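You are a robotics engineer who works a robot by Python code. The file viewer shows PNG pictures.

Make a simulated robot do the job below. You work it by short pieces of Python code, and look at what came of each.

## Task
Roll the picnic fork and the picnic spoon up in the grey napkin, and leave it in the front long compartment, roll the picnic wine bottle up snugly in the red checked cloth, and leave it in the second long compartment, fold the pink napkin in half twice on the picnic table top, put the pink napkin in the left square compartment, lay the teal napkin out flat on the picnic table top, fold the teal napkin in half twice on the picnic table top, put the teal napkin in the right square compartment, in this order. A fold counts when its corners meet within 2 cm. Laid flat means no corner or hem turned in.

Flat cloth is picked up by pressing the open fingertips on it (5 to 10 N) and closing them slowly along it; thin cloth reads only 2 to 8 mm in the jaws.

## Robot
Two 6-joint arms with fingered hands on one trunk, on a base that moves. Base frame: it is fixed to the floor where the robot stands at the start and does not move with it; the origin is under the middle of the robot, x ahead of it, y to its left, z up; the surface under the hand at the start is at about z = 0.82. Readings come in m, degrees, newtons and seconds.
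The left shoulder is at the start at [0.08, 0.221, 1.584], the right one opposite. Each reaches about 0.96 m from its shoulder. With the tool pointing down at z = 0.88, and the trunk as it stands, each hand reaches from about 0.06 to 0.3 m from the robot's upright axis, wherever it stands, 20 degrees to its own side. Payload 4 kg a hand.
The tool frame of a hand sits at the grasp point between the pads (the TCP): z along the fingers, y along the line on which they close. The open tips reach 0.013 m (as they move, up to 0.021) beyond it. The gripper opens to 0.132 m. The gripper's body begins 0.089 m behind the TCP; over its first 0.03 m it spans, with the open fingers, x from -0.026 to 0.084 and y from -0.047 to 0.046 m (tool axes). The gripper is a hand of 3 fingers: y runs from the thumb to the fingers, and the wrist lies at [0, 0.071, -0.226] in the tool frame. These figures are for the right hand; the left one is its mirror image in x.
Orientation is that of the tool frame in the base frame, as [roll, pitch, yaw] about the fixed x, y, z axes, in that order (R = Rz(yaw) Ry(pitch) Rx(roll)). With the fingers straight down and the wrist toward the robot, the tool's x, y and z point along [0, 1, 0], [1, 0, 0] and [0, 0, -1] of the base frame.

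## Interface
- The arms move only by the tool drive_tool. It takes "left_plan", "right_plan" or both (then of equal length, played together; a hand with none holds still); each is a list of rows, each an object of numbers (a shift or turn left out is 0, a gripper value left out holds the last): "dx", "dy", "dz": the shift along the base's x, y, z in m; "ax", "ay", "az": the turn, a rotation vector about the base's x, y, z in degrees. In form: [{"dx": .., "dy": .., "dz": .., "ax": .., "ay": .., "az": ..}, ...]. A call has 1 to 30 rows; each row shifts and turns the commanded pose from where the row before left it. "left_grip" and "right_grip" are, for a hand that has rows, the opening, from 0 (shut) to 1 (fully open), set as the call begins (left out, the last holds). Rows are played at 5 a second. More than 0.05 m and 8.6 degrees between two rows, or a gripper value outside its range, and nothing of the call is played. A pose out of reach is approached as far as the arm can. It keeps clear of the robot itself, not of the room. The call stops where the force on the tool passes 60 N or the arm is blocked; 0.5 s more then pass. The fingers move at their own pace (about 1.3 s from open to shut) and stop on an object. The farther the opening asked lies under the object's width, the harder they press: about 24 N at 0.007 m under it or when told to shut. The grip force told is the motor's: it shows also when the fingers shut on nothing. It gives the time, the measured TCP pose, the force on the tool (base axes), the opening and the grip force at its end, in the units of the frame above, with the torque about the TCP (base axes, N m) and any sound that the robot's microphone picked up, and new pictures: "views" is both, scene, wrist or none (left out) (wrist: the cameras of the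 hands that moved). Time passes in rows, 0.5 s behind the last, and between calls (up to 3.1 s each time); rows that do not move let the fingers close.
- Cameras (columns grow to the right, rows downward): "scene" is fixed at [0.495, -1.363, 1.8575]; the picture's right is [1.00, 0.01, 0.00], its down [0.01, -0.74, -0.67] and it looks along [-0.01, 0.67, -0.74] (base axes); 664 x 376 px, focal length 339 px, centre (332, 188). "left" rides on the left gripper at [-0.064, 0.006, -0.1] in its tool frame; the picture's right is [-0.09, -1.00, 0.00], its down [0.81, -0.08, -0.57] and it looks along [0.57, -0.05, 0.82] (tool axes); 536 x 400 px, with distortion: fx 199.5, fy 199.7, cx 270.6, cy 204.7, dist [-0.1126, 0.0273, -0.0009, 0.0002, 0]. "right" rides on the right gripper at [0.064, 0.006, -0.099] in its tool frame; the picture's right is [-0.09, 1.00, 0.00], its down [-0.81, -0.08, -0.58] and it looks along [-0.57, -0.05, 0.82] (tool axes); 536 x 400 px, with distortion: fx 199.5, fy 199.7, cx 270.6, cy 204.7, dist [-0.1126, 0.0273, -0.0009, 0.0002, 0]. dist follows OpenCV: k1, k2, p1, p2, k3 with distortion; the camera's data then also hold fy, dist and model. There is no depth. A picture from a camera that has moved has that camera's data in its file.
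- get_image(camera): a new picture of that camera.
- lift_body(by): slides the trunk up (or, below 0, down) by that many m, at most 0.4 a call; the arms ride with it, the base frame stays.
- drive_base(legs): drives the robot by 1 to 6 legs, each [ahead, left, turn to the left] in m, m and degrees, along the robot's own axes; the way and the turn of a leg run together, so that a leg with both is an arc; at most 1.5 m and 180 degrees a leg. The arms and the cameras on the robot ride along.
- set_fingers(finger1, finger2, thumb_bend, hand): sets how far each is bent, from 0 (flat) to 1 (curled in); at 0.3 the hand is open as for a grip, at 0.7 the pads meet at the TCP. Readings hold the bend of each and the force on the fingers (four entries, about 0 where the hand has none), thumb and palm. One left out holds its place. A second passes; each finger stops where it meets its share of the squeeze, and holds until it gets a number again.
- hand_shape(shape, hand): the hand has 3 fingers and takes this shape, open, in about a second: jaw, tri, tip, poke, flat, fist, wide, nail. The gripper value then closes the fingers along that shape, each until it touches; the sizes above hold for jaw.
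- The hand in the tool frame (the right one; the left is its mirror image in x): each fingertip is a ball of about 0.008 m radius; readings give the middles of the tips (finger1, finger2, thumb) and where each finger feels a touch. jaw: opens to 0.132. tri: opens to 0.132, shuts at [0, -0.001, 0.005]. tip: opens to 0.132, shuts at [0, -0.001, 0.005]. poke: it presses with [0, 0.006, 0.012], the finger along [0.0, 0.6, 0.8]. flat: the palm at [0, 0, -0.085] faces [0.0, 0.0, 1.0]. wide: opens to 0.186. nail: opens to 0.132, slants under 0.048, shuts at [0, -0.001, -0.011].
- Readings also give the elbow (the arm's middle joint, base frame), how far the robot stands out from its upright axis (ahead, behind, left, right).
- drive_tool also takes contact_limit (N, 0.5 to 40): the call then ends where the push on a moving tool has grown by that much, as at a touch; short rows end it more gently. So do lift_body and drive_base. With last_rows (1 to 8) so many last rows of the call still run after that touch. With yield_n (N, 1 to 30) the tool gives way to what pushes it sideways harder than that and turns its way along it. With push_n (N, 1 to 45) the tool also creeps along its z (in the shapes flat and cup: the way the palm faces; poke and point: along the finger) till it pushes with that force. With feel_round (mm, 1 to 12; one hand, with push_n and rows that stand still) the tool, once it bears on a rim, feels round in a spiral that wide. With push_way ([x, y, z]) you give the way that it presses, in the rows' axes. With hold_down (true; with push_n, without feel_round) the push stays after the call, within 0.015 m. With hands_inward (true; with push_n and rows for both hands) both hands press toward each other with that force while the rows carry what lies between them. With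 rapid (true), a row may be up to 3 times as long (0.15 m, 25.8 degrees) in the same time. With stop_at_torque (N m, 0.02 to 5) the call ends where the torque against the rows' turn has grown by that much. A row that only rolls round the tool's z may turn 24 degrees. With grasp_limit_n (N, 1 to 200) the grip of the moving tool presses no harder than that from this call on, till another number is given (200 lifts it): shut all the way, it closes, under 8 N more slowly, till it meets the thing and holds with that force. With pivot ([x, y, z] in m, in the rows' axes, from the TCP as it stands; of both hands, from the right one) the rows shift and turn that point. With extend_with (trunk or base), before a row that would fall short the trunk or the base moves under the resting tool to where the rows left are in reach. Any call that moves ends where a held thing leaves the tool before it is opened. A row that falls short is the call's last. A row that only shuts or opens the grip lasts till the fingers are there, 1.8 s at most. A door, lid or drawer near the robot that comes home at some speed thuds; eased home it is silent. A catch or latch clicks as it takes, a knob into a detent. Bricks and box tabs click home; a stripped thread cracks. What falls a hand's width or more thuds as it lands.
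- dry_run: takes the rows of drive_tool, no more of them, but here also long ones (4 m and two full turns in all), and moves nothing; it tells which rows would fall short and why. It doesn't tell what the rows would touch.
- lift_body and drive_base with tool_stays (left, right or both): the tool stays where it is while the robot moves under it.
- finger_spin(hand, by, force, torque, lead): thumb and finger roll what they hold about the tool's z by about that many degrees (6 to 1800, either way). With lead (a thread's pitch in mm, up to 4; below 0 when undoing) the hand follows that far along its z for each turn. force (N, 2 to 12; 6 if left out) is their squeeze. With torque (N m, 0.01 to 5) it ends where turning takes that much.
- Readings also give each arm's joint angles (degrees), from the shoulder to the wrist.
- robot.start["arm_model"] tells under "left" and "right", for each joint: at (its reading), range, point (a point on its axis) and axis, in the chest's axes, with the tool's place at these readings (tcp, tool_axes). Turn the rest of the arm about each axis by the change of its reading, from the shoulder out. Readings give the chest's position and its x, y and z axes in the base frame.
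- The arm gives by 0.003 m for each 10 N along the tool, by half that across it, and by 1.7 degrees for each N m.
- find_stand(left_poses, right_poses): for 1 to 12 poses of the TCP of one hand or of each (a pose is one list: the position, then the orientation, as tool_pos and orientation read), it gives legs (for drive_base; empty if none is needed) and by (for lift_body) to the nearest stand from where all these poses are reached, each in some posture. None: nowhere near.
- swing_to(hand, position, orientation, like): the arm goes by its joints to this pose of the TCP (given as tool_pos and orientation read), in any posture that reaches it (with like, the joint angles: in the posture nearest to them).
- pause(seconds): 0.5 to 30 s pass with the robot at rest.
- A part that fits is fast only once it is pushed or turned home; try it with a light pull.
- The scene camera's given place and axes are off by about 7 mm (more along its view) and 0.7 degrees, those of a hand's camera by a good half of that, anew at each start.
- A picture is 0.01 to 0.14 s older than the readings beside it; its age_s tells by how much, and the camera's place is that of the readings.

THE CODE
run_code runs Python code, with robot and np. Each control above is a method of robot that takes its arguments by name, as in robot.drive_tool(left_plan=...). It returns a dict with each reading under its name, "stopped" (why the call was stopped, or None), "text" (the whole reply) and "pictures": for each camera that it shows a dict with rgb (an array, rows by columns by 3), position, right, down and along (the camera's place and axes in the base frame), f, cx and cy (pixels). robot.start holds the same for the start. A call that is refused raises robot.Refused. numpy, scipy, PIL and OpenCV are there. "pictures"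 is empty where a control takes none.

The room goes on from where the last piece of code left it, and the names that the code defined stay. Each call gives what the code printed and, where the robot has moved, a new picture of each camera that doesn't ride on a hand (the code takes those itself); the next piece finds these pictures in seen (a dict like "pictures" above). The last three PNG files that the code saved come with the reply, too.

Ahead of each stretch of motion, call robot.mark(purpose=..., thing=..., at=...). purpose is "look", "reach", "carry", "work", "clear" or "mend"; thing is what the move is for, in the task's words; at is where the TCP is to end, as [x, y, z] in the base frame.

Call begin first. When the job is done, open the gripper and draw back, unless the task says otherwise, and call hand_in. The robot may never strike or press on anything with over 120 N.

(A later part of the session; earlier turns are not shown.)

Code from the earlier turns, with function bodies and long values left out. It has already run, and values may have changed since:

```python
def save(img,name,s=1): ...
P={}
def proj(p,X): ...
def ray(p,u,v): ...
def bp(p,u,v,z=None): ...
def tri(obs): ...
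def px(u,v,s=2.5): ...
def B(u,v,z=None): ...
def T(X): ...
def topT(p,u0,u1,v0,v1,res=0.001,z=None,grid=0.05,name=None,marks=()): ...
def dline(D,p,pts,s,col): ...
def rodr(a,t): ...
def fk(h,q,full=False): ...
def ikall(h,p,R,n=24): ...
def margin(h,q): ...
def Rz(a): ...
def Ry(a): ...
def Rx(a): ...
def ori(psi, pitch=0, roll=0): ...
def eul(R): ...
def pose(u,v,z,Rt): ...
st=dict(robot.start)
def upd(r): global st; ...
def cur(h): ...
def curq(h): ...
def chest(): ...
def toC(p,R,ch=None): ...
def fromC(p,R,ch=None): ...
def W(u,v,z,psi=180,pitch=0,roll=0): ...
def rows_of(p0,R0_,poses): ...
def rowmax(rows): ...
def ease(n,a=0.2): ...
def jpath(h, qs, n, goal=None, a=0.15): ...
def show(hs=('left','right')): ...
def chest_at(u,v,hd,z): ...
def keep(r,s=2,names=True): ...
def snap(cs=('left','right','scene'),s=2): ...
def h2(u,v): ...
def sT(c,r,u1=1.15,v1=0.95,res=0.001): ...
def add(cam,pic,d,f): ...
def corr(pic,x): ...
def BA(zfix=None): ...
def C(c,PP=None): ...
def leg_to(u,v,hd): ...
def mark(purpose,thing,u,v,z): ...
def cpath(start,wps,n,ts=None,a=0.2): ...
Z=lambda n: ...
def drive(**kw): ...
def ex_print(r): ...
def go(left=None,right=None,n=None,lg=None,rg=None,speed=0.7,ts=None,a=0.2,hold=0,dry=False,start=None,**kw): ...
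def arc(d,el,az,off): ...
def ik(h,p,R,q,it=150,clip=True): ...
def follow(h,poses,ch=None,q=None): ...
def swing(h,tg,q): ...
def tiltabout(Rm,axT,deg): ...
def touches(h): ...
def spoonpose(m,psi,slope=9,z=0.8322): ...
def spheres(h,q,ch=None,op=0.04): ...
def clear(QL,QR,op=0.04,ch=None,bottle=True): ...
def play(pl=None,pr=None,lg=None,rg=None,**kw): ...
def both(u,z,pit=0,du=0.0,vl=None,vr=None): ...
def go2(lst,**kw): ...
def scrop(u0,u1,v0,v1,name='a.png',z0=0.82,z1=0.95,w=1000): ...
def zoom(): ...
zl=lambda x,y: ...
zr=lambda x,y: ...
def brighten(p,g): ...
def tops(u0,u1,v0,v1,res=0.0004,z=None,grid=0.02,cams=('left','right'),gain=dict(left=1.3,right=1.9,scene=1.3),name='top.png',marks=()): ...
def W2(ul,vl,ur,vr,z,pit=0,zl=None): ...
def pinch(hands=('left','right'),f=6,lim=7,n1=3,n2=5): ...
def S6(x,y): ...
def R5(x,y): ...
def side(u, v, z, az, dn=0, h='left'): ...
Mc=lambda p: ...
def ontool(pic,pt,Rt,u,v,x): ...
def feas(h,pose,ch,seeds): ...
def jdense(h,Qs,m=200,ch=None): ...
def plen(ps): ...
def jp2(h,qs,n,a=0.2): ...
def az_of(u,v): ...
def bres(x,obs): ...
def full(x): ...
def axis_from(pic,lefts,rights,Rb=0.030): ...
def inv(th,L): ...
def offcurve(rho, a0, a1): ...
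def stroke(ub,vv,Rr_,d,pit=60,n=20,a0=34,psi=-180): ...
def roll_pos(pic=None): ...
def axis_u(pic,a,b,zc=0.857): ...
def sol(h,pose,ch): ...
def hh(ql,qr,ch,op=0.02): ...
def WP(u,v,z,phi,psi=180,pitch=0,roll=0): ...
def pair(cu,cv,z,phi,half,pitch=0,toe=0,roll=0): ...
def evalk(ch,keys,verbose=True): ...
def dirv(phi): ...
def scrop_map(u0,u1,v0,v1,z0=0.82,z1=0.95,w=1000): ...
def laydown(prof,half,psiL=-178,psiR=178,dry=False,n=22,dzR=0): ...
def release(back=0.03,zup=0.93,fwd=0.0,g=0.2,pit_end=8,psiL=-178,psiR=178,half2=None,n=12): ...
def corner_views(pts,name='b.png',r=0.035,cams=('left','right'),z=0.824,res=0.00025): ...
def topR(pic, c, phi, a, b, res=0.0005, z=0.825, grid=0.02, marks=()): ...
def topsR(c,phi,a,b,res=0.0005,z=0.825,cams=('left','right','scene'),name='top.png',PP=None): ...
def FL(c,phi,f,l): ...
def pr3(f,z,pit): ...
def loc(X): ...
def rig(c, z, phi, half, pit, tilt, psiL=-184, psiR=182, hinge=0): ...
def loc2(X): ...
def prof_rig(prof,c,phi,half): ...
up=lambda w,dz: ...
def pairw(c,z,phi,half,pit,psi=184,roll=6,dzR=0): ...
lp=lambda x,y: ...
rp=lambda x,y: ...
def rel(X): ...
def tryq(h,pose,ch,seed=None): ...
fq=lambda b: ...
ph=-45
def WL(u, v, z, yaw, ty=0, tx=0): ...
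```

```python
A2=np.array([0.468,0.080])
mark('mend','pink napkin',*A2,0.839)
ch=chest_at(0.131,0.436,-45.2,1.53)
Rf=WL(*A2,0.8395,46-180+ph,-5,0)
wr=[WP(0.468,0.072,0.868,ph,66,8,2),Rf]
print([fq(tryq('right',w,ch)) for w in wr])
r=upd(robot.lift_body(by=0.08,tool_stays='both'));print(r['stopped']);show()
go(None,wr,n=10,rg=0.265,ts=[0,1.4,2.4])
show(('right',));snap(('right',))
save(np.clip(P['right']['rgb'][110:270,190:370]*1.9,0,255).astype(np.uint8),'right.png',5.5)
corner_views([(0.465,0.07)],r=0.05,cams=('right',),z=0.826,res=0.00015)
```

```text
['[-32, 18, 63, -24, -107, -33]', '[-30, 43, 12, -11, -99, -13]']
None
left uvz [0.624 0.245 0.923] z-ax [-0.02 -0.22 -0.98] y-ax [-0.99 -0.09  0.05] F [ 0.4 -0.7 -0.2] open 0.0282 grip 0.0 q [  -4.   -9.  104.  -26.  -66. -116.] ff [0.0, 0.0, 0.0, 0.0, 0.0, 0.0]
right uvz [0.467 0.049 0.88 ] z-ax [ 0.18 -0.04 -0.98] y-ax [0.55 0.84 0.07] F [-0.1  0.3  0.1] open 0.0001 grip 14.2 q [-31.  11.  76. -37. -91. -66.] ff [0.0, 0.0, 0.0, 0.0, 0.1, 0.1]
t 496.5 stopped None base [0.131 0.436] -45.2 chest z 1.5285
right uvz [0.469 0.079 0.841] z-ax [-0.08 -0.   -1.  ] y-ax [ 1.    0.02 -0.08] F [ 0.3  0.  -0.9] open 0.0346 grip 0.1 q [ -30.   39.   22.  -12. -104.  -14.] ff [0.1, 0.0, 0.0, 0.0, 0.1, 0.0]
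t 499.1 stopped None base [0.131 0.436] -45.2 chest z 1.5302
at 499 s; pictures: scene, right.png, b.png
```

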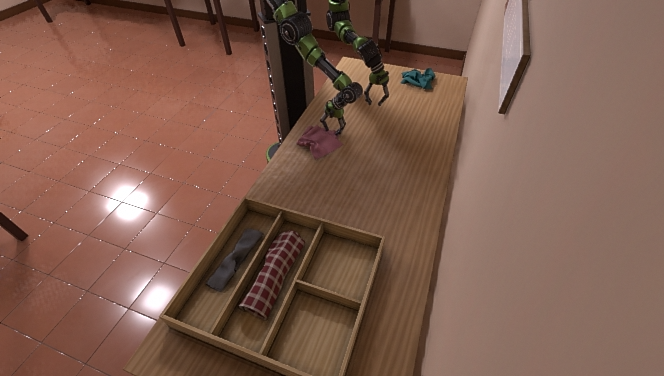

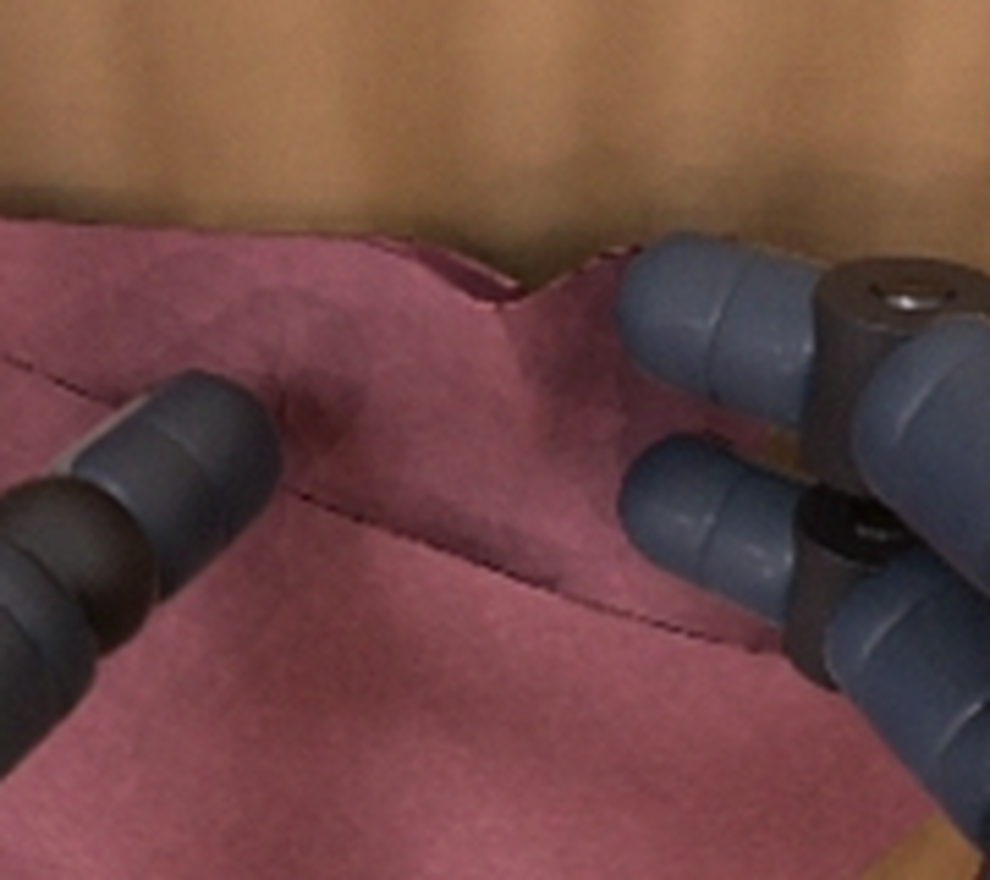

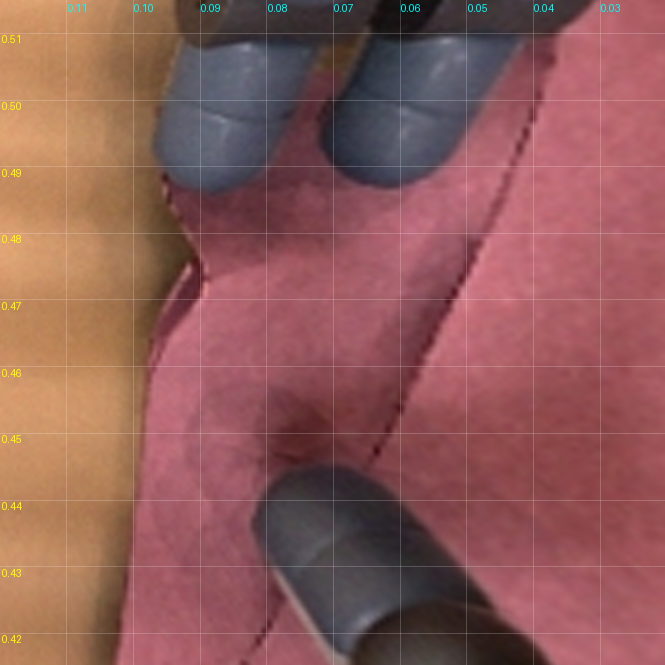

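```python
drive(right_plan=Z(3),push_n=6);print(T(cur('right')[0]).round(4),st['right_force'],st['right_ft_torque'])
drive(right_plan=Z(3),push_n=6,right_grip=0.1,grasp_limit_n=7)
show(('right',));snap(('right',));print(T(cur('right')[0]).round(4),st['right_ft_torque'],st['right_fingertips'])
save(np.clip(P['right']['rgb'][110:270,190:370]*1.9,0,255).astype(np.uint8),'right.png',5.5)
```

```text
right hand out of reach, approached as far as the arm can: row 3 (row 3: the arm is stretched; short by 0.0 m and 0.0 degrees)
[0.467 0.079 0.837] [0.0, 0.0, 1.8] [-0.04, -0.01, -0.02]
right hand out of reach, approached as far as the arm can: row 2 (row 2: the arm is stretched; short by 0.0 m and 0.0 degrees)
right uvz [0.467 0.08  0.835] z-ax [-0.09 -0.   -1.  ] y-ax [ 1.    0.02 -0.09] F [0.5 0.3 1.9] open 0.0073 grip 0.5 q [ -30.   40.   18.  -12. -101.  -14.] ff [0.1, 0.0, 0.0, 0.1, 0.0, 0.1]
t 505.4 stopped None base [0.131 0.436] -45.2 chest z 1.5302
[0.467 0.08  0.835] [0.0, -0.03, -0.01] [[0.0113, 0.01, 0.0053], [-0.0121, 0.0111, 0.0038], [-0.0001, -0.0131, 0.0045]]
at 505 s; pictures: scene, right.png
```

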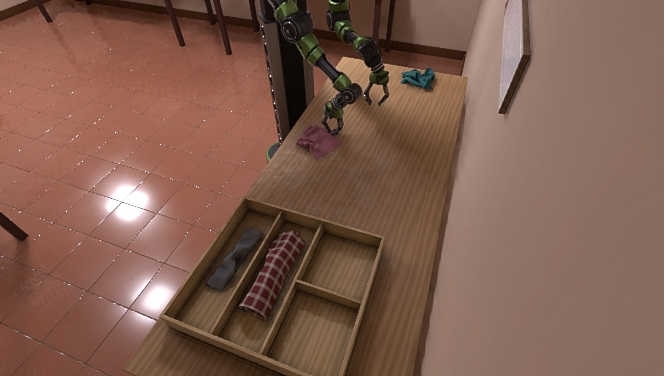

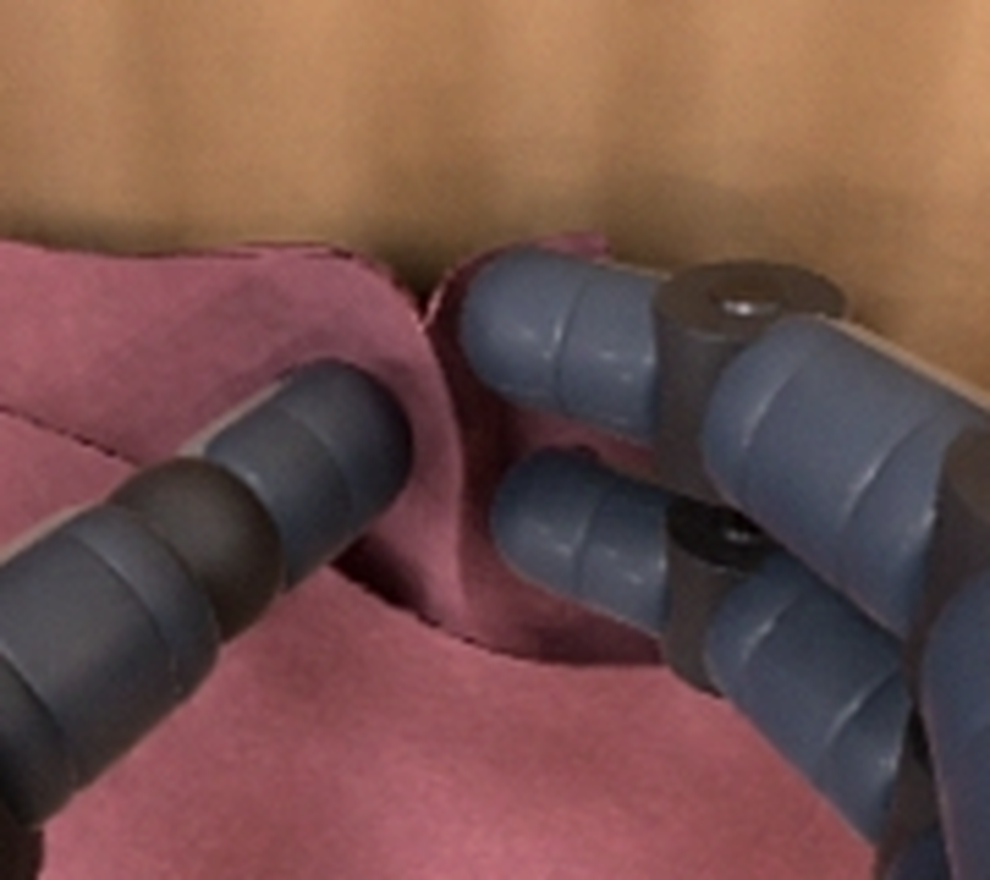

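```python
drive(right_plan=Z(3),right_grip=0,grasp_limit_n=10)
show(('right',));snap(('right',));print(st['right_fingertips'])
save(np.clip(P['right']['rgb'][110:270,190:370]*1.9,0,255).astype(np.uint8),'right.png',5.5)
```

```text
right uvz [0.466 0.08  0.836] z-ax [-0.09 -0.   -1.  ] y-ax [ 1.    0.02 -0.09] F [-0.2  0.3  0.3] open 0.0048 grip 10.3 q [ -30.   40.   18.  -12. -101.  -14.] ff [0.0, 0.0, 0.0, 0.1, 0.1, 0.0]
t 506.4 stopped None base [0.131 0.436] -45.2 chest z 1.5302
[[0.0119, 0.0064, 0.0047], [-0.0123, 0.0058, 0.0031], [0.0, -0.0056, 0.0015]]
at 506 s; pictures: scene, right.png
```

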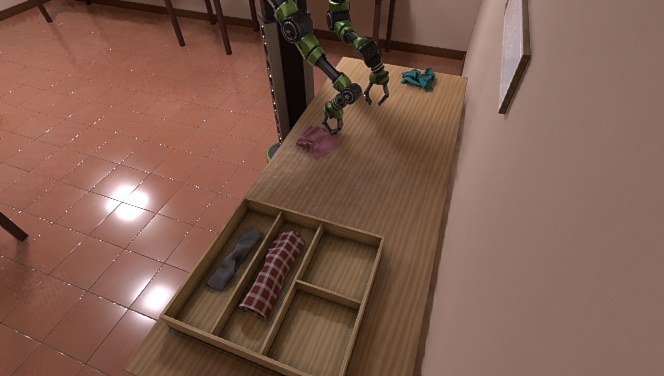

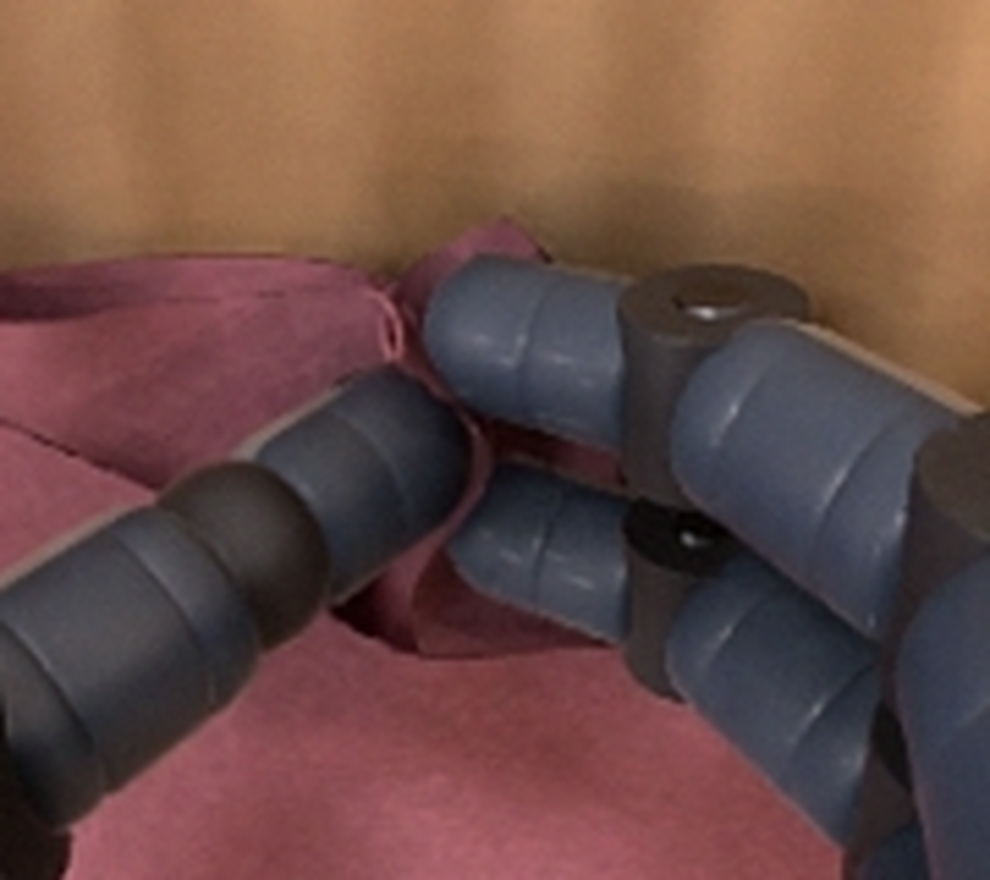

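```python
mark('mend','pink napkin',0.455,0.055,0.895)
go(None,[WP(0.466,0.078,0.855,ph,54,4,-2),WP(0.455,0.055,0.895,ph,88,9,4)],n=8,rg=0,grasp_limit_n=14)
show(('right',));snap()
save(np.clip(P['right']['rgb'][40:280,150:400]*1.9,0,255).astype(np.uint8),'right.png',4)
save(np.clip(P['left']['rgb'][130:300,40:260]*1.9,0,255).astype(np.uint8),'left.png',4.5)
scrop(0.30,0.56,-0.14,0.14,z1=0.92)
```

```text
right uvz [0.455 0.056 0.894] z-ax [ 0.16 -0.06 -0.99] y-ax [0.73 0.67 0.07] F [-0.5  0.2 -0.6] open 0.003 grip 13.9 q [ -32.   11.   77.  -34. -102.  -56.] ff [0.0, 0.0, 0.0, 0.1, 0.1, 0.0]
t 508.5 stopped None base [0.131 0.436] -45.2 chest z 1.5302
at 508 s; pictures: scene, right.png, left.png, a.png
```

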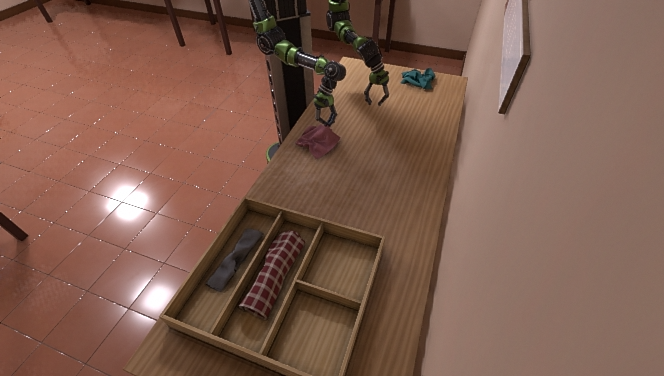

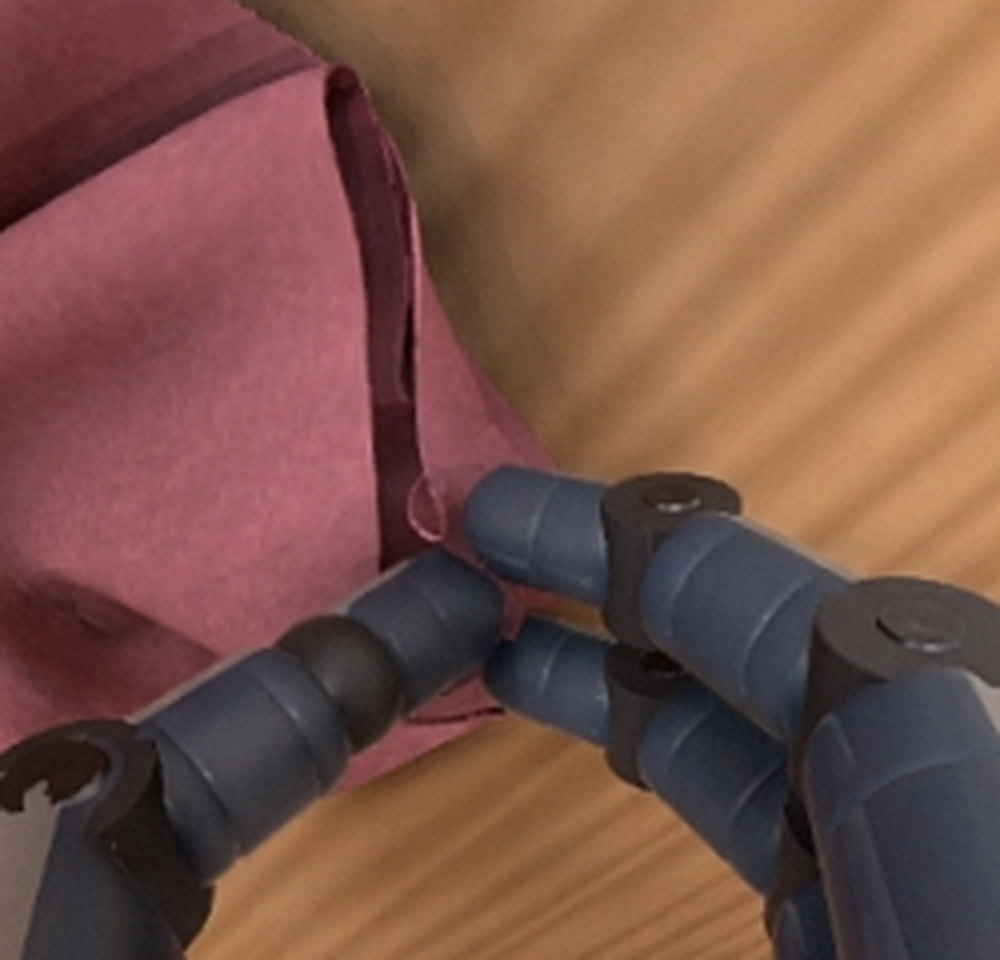

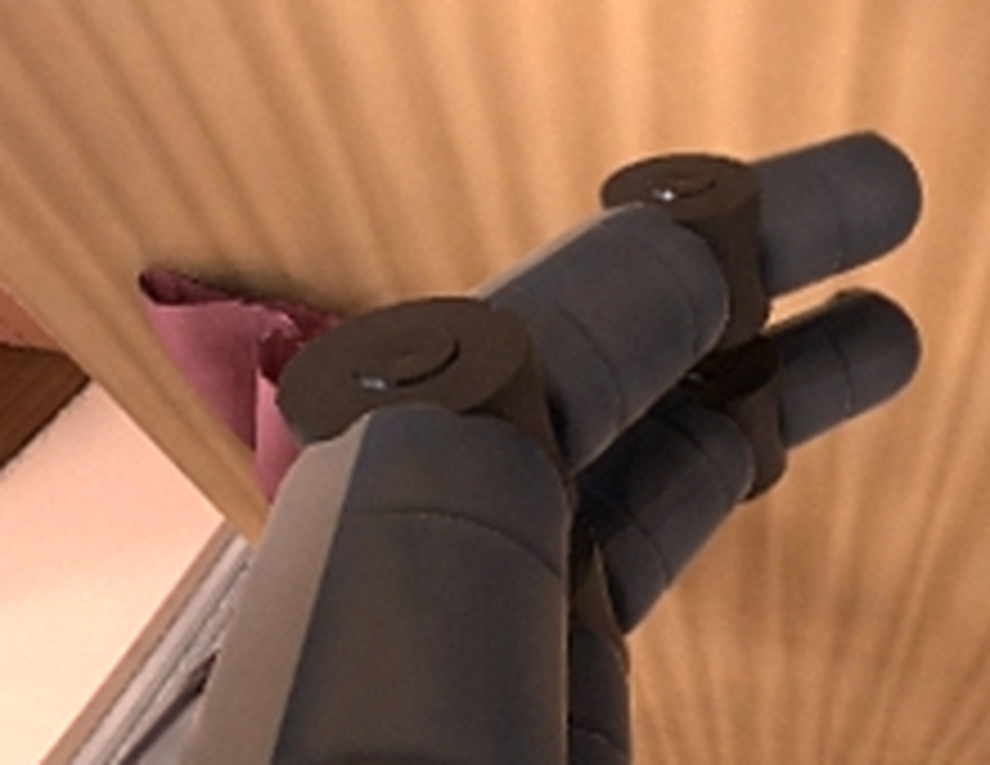

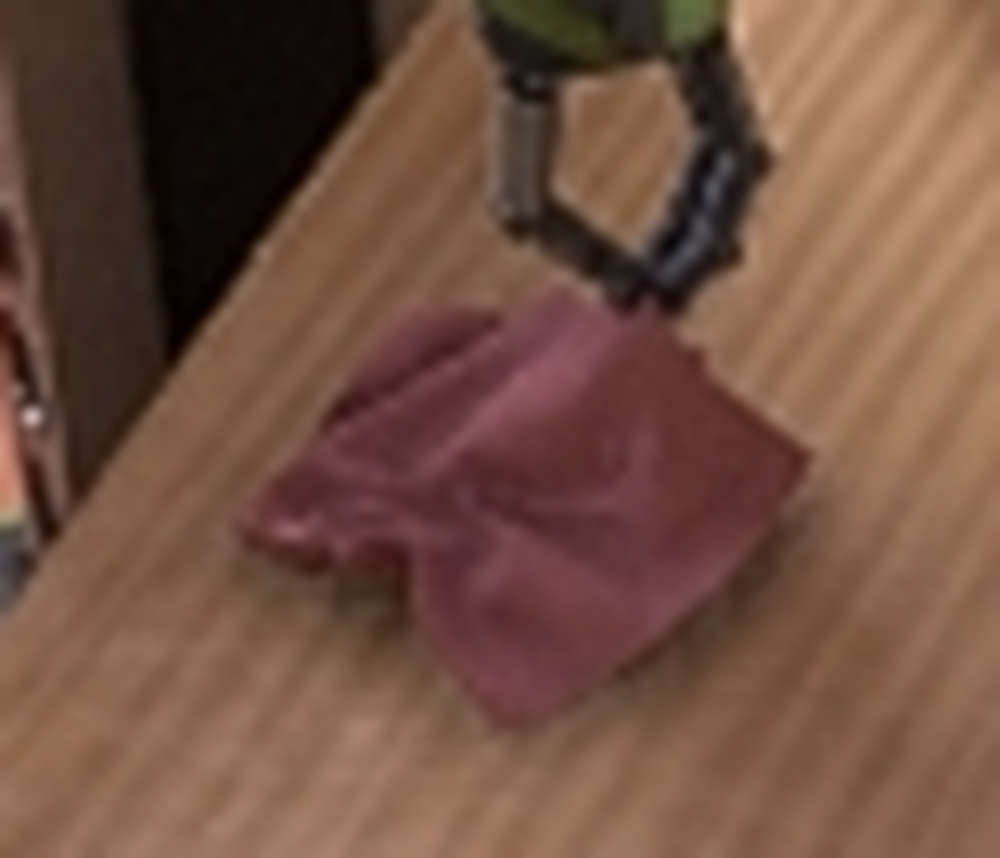

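```python
ch=chest_at(0.131,0.436,-45.2,1.53)
wr=[WP(0.44,0.03,0.925,ph,112,9,9),WP(0.42,-0.01,0.95,ph,140,8,14)]
wl=[WP(0.57,0.24,0.915,ph,-132,7,-10),WP(0.45,0.165,0.895,ph,-135,5,-9)]
evalk(ch,list(zip(wl,wr)))
mark('mend','pink napkin',0.42,-0.01,0.95)
go(wl,wr,n=9,rg=0,lg=0.35,ts=[0,1,2.2])
show();snap()
save(np.clip(P['right']['rgb'][40:280,150:400]*1.9,0,255).astype(np.uint8),'right.png',4)
save(np.clip(P['left']['rgb'][150:370,150:380]*1.9,0,255).astype(np.uint8),'left.png',4.5)
scrop(0.30,0.56,-0.14,0.14,z1=0.96)
```

```text
[-12, -13, 106, -29, -67, -110] [-27, 4, 91, -36, -88, -82] hh 0.092
     [-37, -7, 98, -36, -79, -90] [-16, -2, 101, -25, -68, -114] hh 0.055
left uvz [0.448 0.164 0.895] z-ax [-0.05 -0.18 -0.98] y-ax [-1.   -0.    0.05] F [-0.2  1.   0.1] open 0.0456 grip 0.1 q [-37.  -8.  98. -37. -78. -90.] ff [0.1, 0.0, 0.0, 0.0, 0.1, 0.1]
right uvz [ 0.422 -0.013  0.951] z-ax [ 0.27  0.07 -0.96] y-ax [-0.08  1.    0.05] F [-0.9 -0.5 -0.4] open 0.0033 grip 13.9 q [ -16.   -2.  101.  -25.  -67. -114.] ff [0.0, 0.0, 0.1, 0.0, 0.0, 0.0]
t 510.9 stopped None base [0.131 0.436] -45.2 chest z 1.5297
at 512 s; pictures: scene, right.png, left.png, a.png
```

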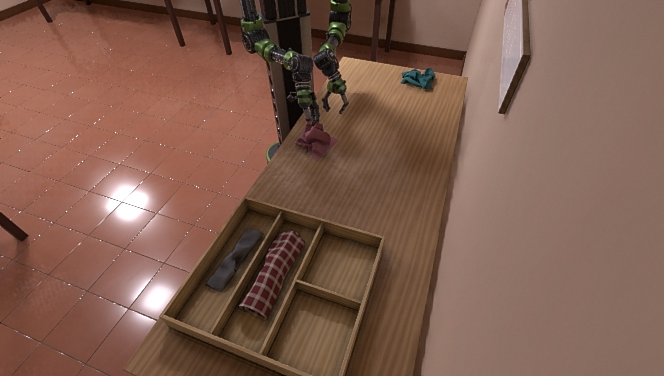

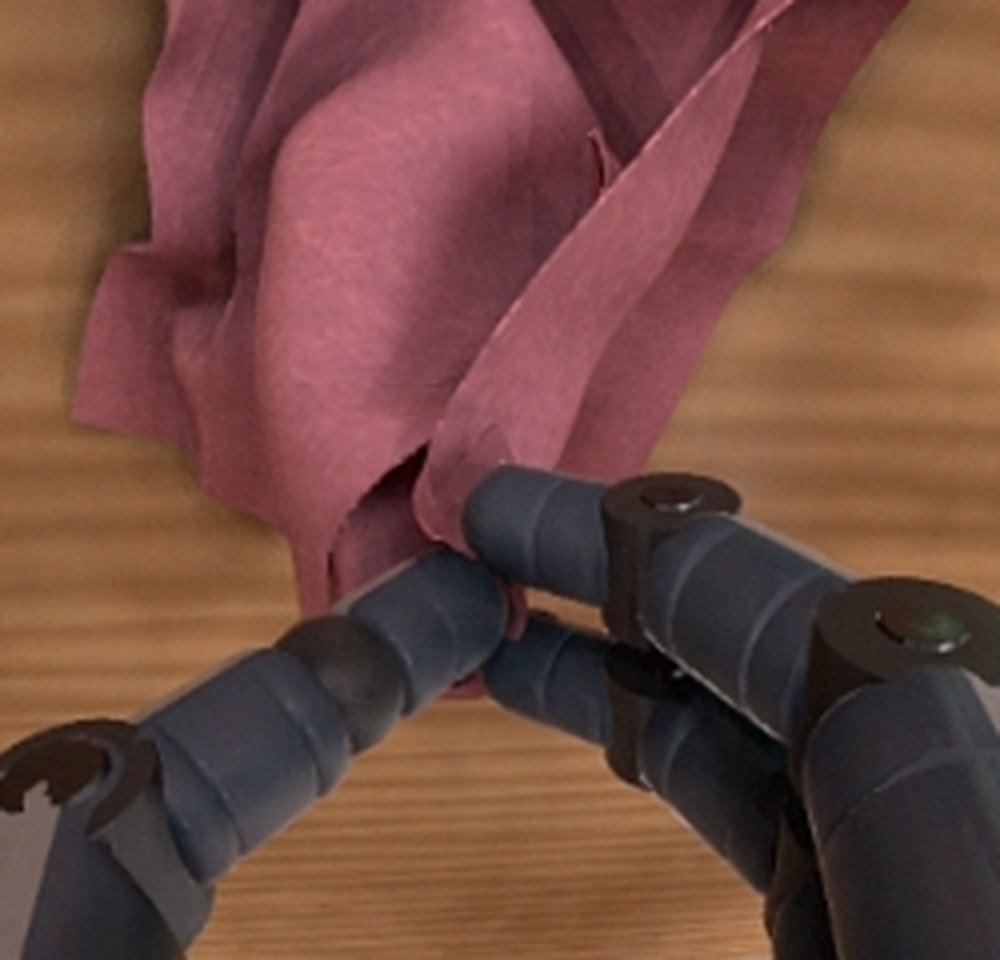

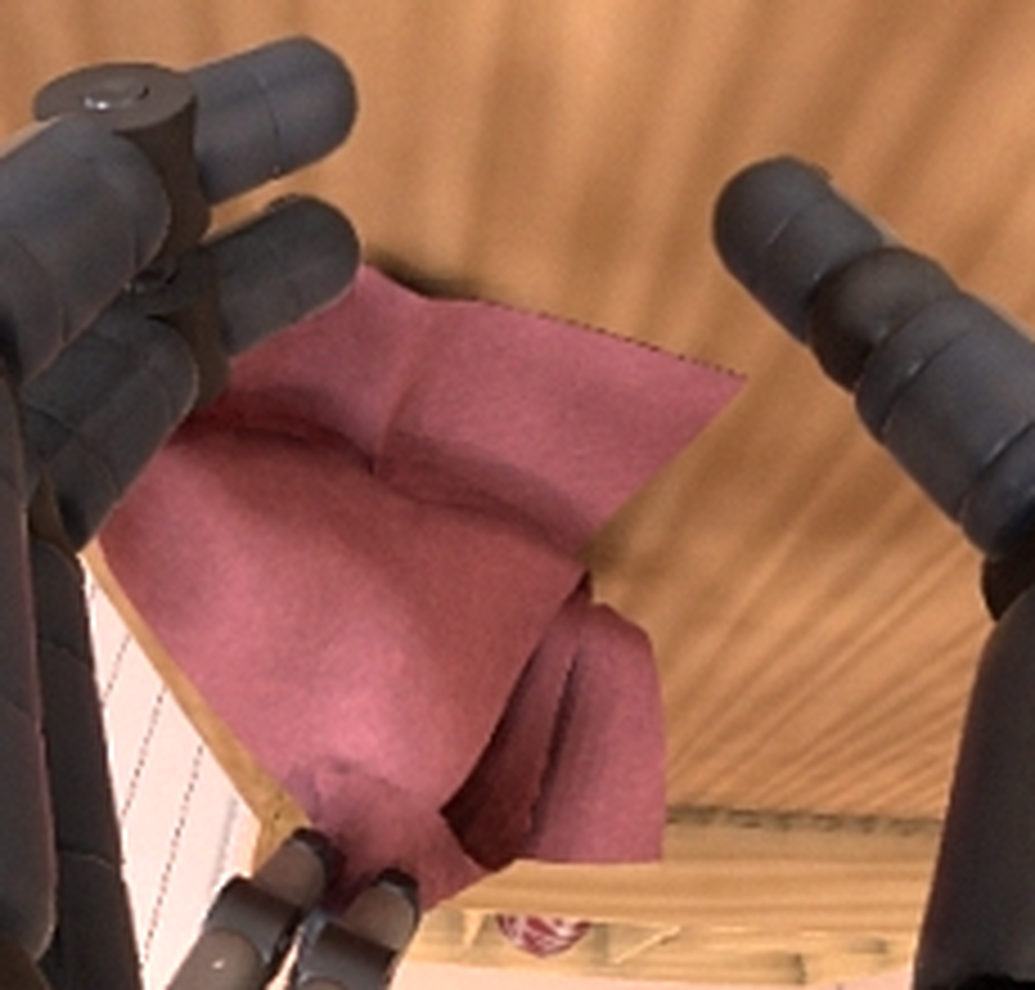

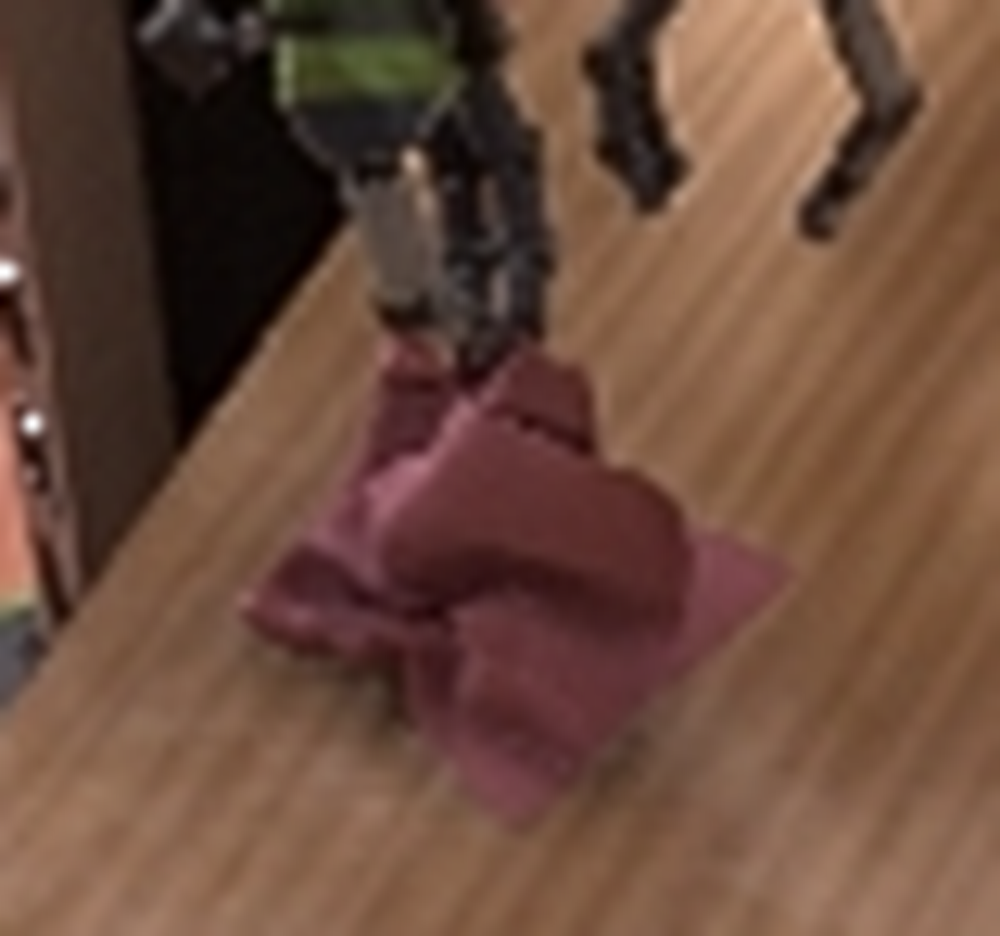

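```python
tops(0.32,0.56,-0.08,0.14,res=0.0003,z=0.823,cams=('left',),name='top.png',gain=dict(left=1.9))
l2=lambda x,y:(150+(x+.5)/4.5-.5,150+(y+.5)/4.5-.5)
for q in((745,378),(600,328),(480,300),(590,545)):print(q,T(bp(C('left'),*l2(*q),0.823)).round(3))
m=scrop_map(0.30,0.56,-0.14,0.14,z1=0.96)
for a_,b_ in(((661,861),(470,410)),((661,861),(590,450)),((661,861),(690,540)),((661,861),(560,360))):
    X,e=tri([(C('left'),*l2(*a_)),(C('scene'),*m(*b_))]);print(T(X).round(3),np.round(e,4))
```

```text
(745, 378) [0.514 0.044 0.823]
(600, 328) [0.47  0.059 0.823]
(480, 300) [0.437 0.065 0.823]
(590, 545) [ 0.484 -0.067  0.823]
[ 0.467 -0.045  0.941] [0.038 0.038]
[ 0.487 -0.043  0.935] [0.017 0.017]
[ 0.512 -0.067  0.926] [0.003 0.003]
[ 0.473 -0.01   0.942] [0.025 0.025]
at 512 s; pictures: top.png
```

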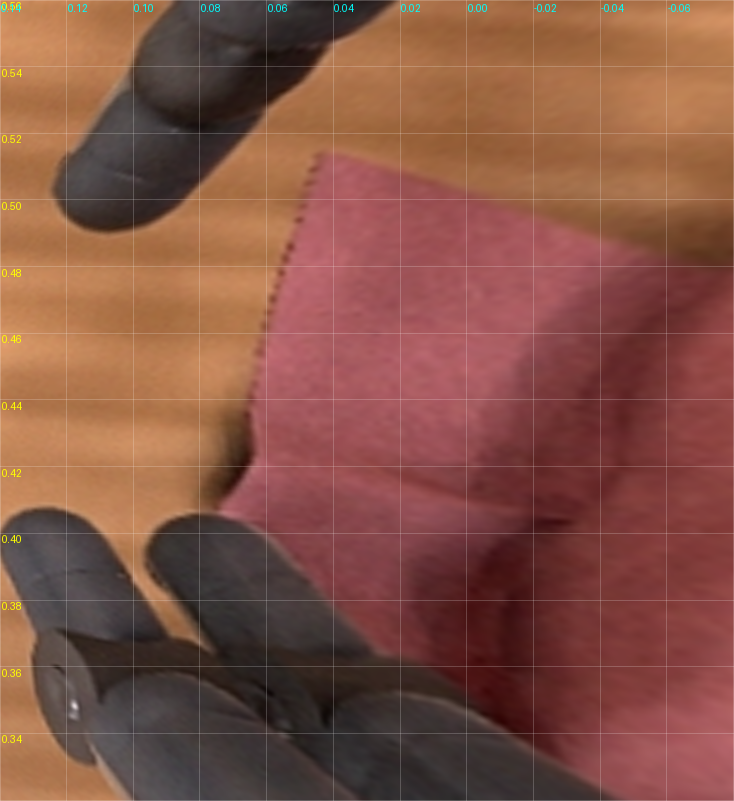

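```python
A4=np.array([0.480,0.035])
Lh=WL(*A4,0.868,-19,2,0);Lf=WL(*A4,0.838,-19,1,0)
wr=[WP(0.395,-0.05,0.945,ph,152,8,16),WP(0.37,-0.08,0.93,ph,160,8,18)]
wl=[WP(0.47,0.12,0.89,ph,-142,5,-6),Lh]
evalk(ch,list(zip(wl,wr))+[(Lf,wr[-1])])
mark('reach','pink napkin',*A4,0.868)
go(wl,wr,n=9,rg=0,lg=0.235,ts=[0,1,2.2])
show();snap()
tops(0.38,0.58,-0.08,0.12,res=0.0003,z=0.823,cams=('left',),name='top.png',gain=dict(left=1.9))
save(np.clip(P['left']['rgb'][130:350,150:380]*1.9,0,255).astype(np.uint8),'left.png',4.5)
scrop(0.30,0.56,-0.2,0.14,z1=0.96)
```

```text
[-36, 0, 89, -38, -74, -96] [-6, -4, 101, -12, -56, -136] hh 0.077
     [-36, 18, 63, -36, -66, -107] [3, -4, 98, 3, -50, -155] hh 0.068
     [-36, 20, 55, -40, -61, -102] [3, -4, 98, 3, -50, -155] hh 0.068
left uvz [0.48  0.035 0.868] z-ax [-0.04  0.02 -1.  ] y-ax [-0.95  0.32  0.04] F [-0.2  0.7  0.3] open 0.0317 grip 0.0 q [ -36.   18.   64.  -36.  -66. -108.] ff [0.0, 0.0, 0.1, 0.0, 0.1, 0.0]
right uvz [ 0.368 -0.077  0.928] z-ax [ 0.31  0.11 -0.94] y-ax [-0.39  0.92 -0.02] F [0.9 0.3 0.8] open 0.0033 grip 14.0 q [   2.   -4.   99.    2.  -50. -154.] ff [0.0, 0.0, 0.0, 0.1, 0.0, 0.0]
t 514.9 stopped None base [0.131 0.436] -45.2 chest z 1.5304
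at 515 s; pictures: scene, top.png, left.png, a.png
```

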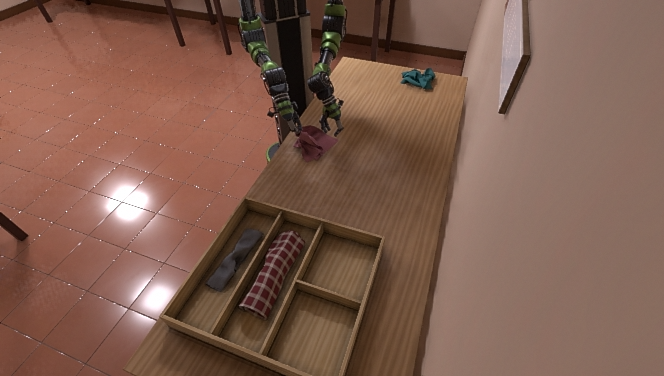

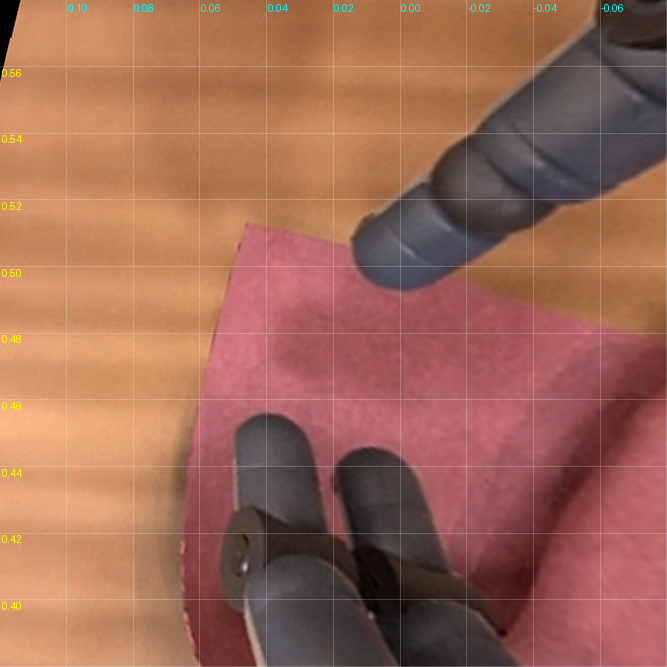

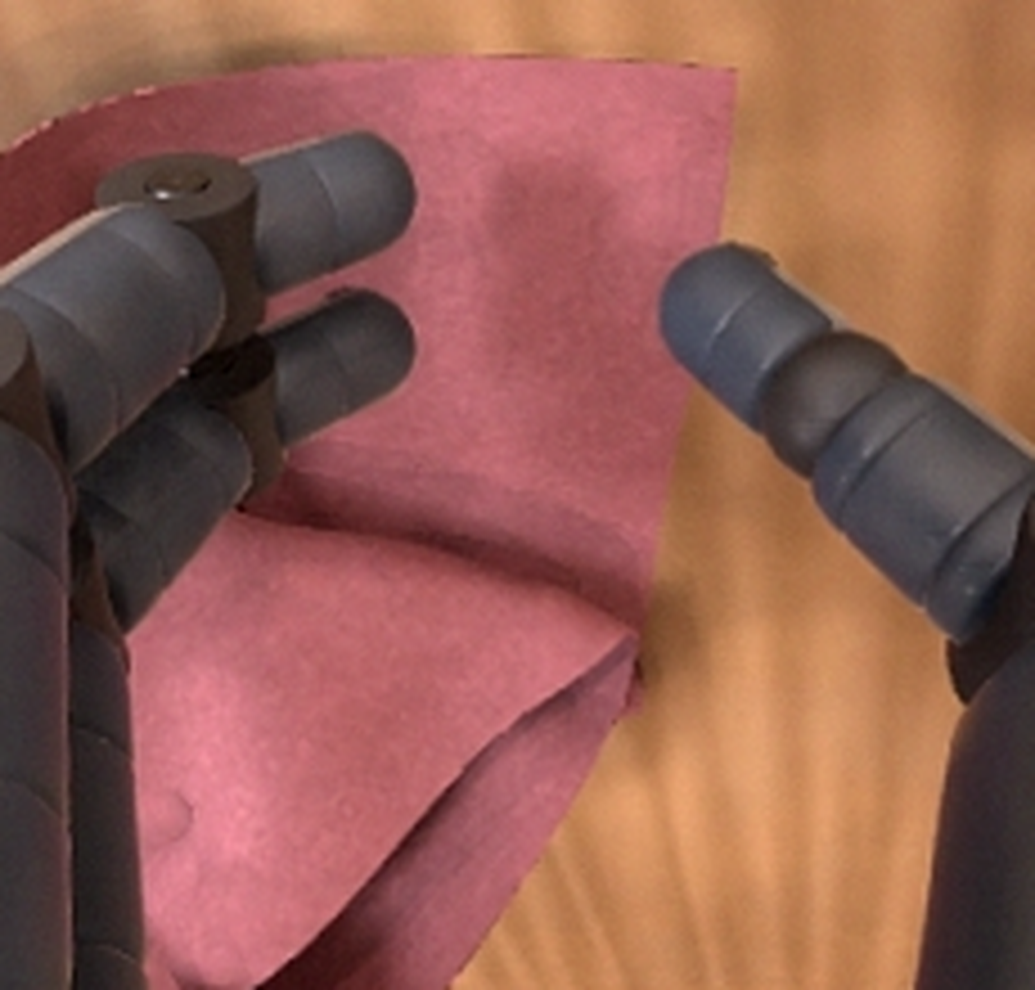

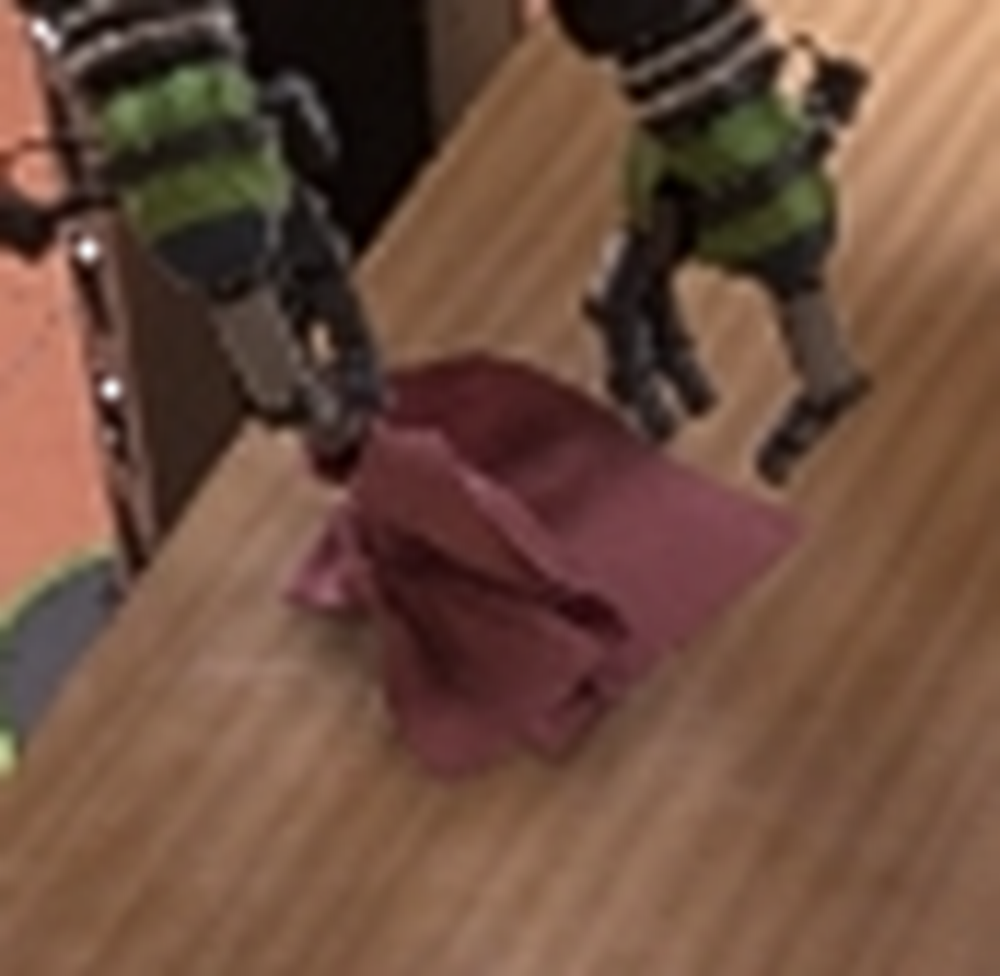

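```python
A4=np.array([0.4785,0.036]);mark('reach','pink napkin',*A4,0.836)
go(WL(*A4,0.838,-17,1.3,0),None,n=4)
pinch(('left',),f=6,n1=3,n2=6)
show(('left',));snap(('left',))
save(np.clip(P['left']['rgb'][120:290,180:360]*1.9,0,255).astype(np.uint8),'left.png',5)
```

```text
pressed [(array([0.481, 0.035, 0.834]), 9.7)]
left uvz [0.479 0.035 0.835] z-ax [-0.02 -0.   -1.  ] y-ax [-0.95  0.3   0.02] F [-2.4  0.2  9.8] open 0.0001 grip 3.9 q [ -36.   20.   55.  -40.  -62. -100.] ff [0.0, 0.1, 0.1, 0.0, 0.1, 0.1]
t 519.2 stopped None base [0.131 0.436] -45.2 chest z 1.53
at 519 s; pictures: scene, left.png
```

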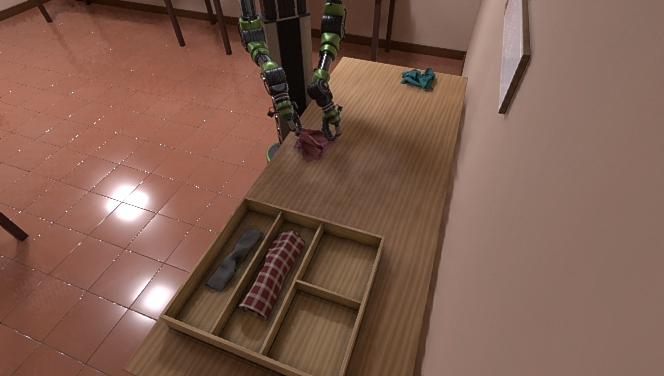

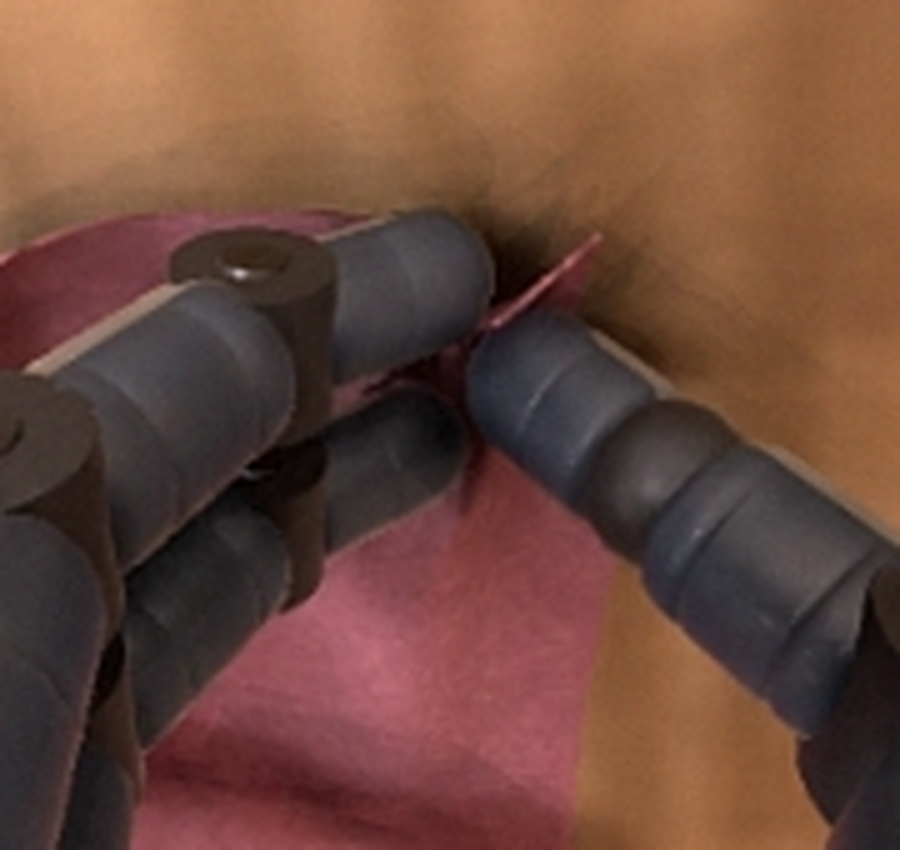

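```python
snap(('right','scene'))
save(np.clip(P['right']['rgb'][0:300,110:430]*1.9,0,255).astype(np.uint8),'right.png',3.3)
save(np.clip(P['left']['rgb'][180:400,120:380]*1.9,0,255).astype(np.uint8),'left.png',4)
scrop(0.30,0.56,-0.2,0.14,z1=0.96)
```

```text
at 520 s; pictures: right.png, left.png, a.png
```

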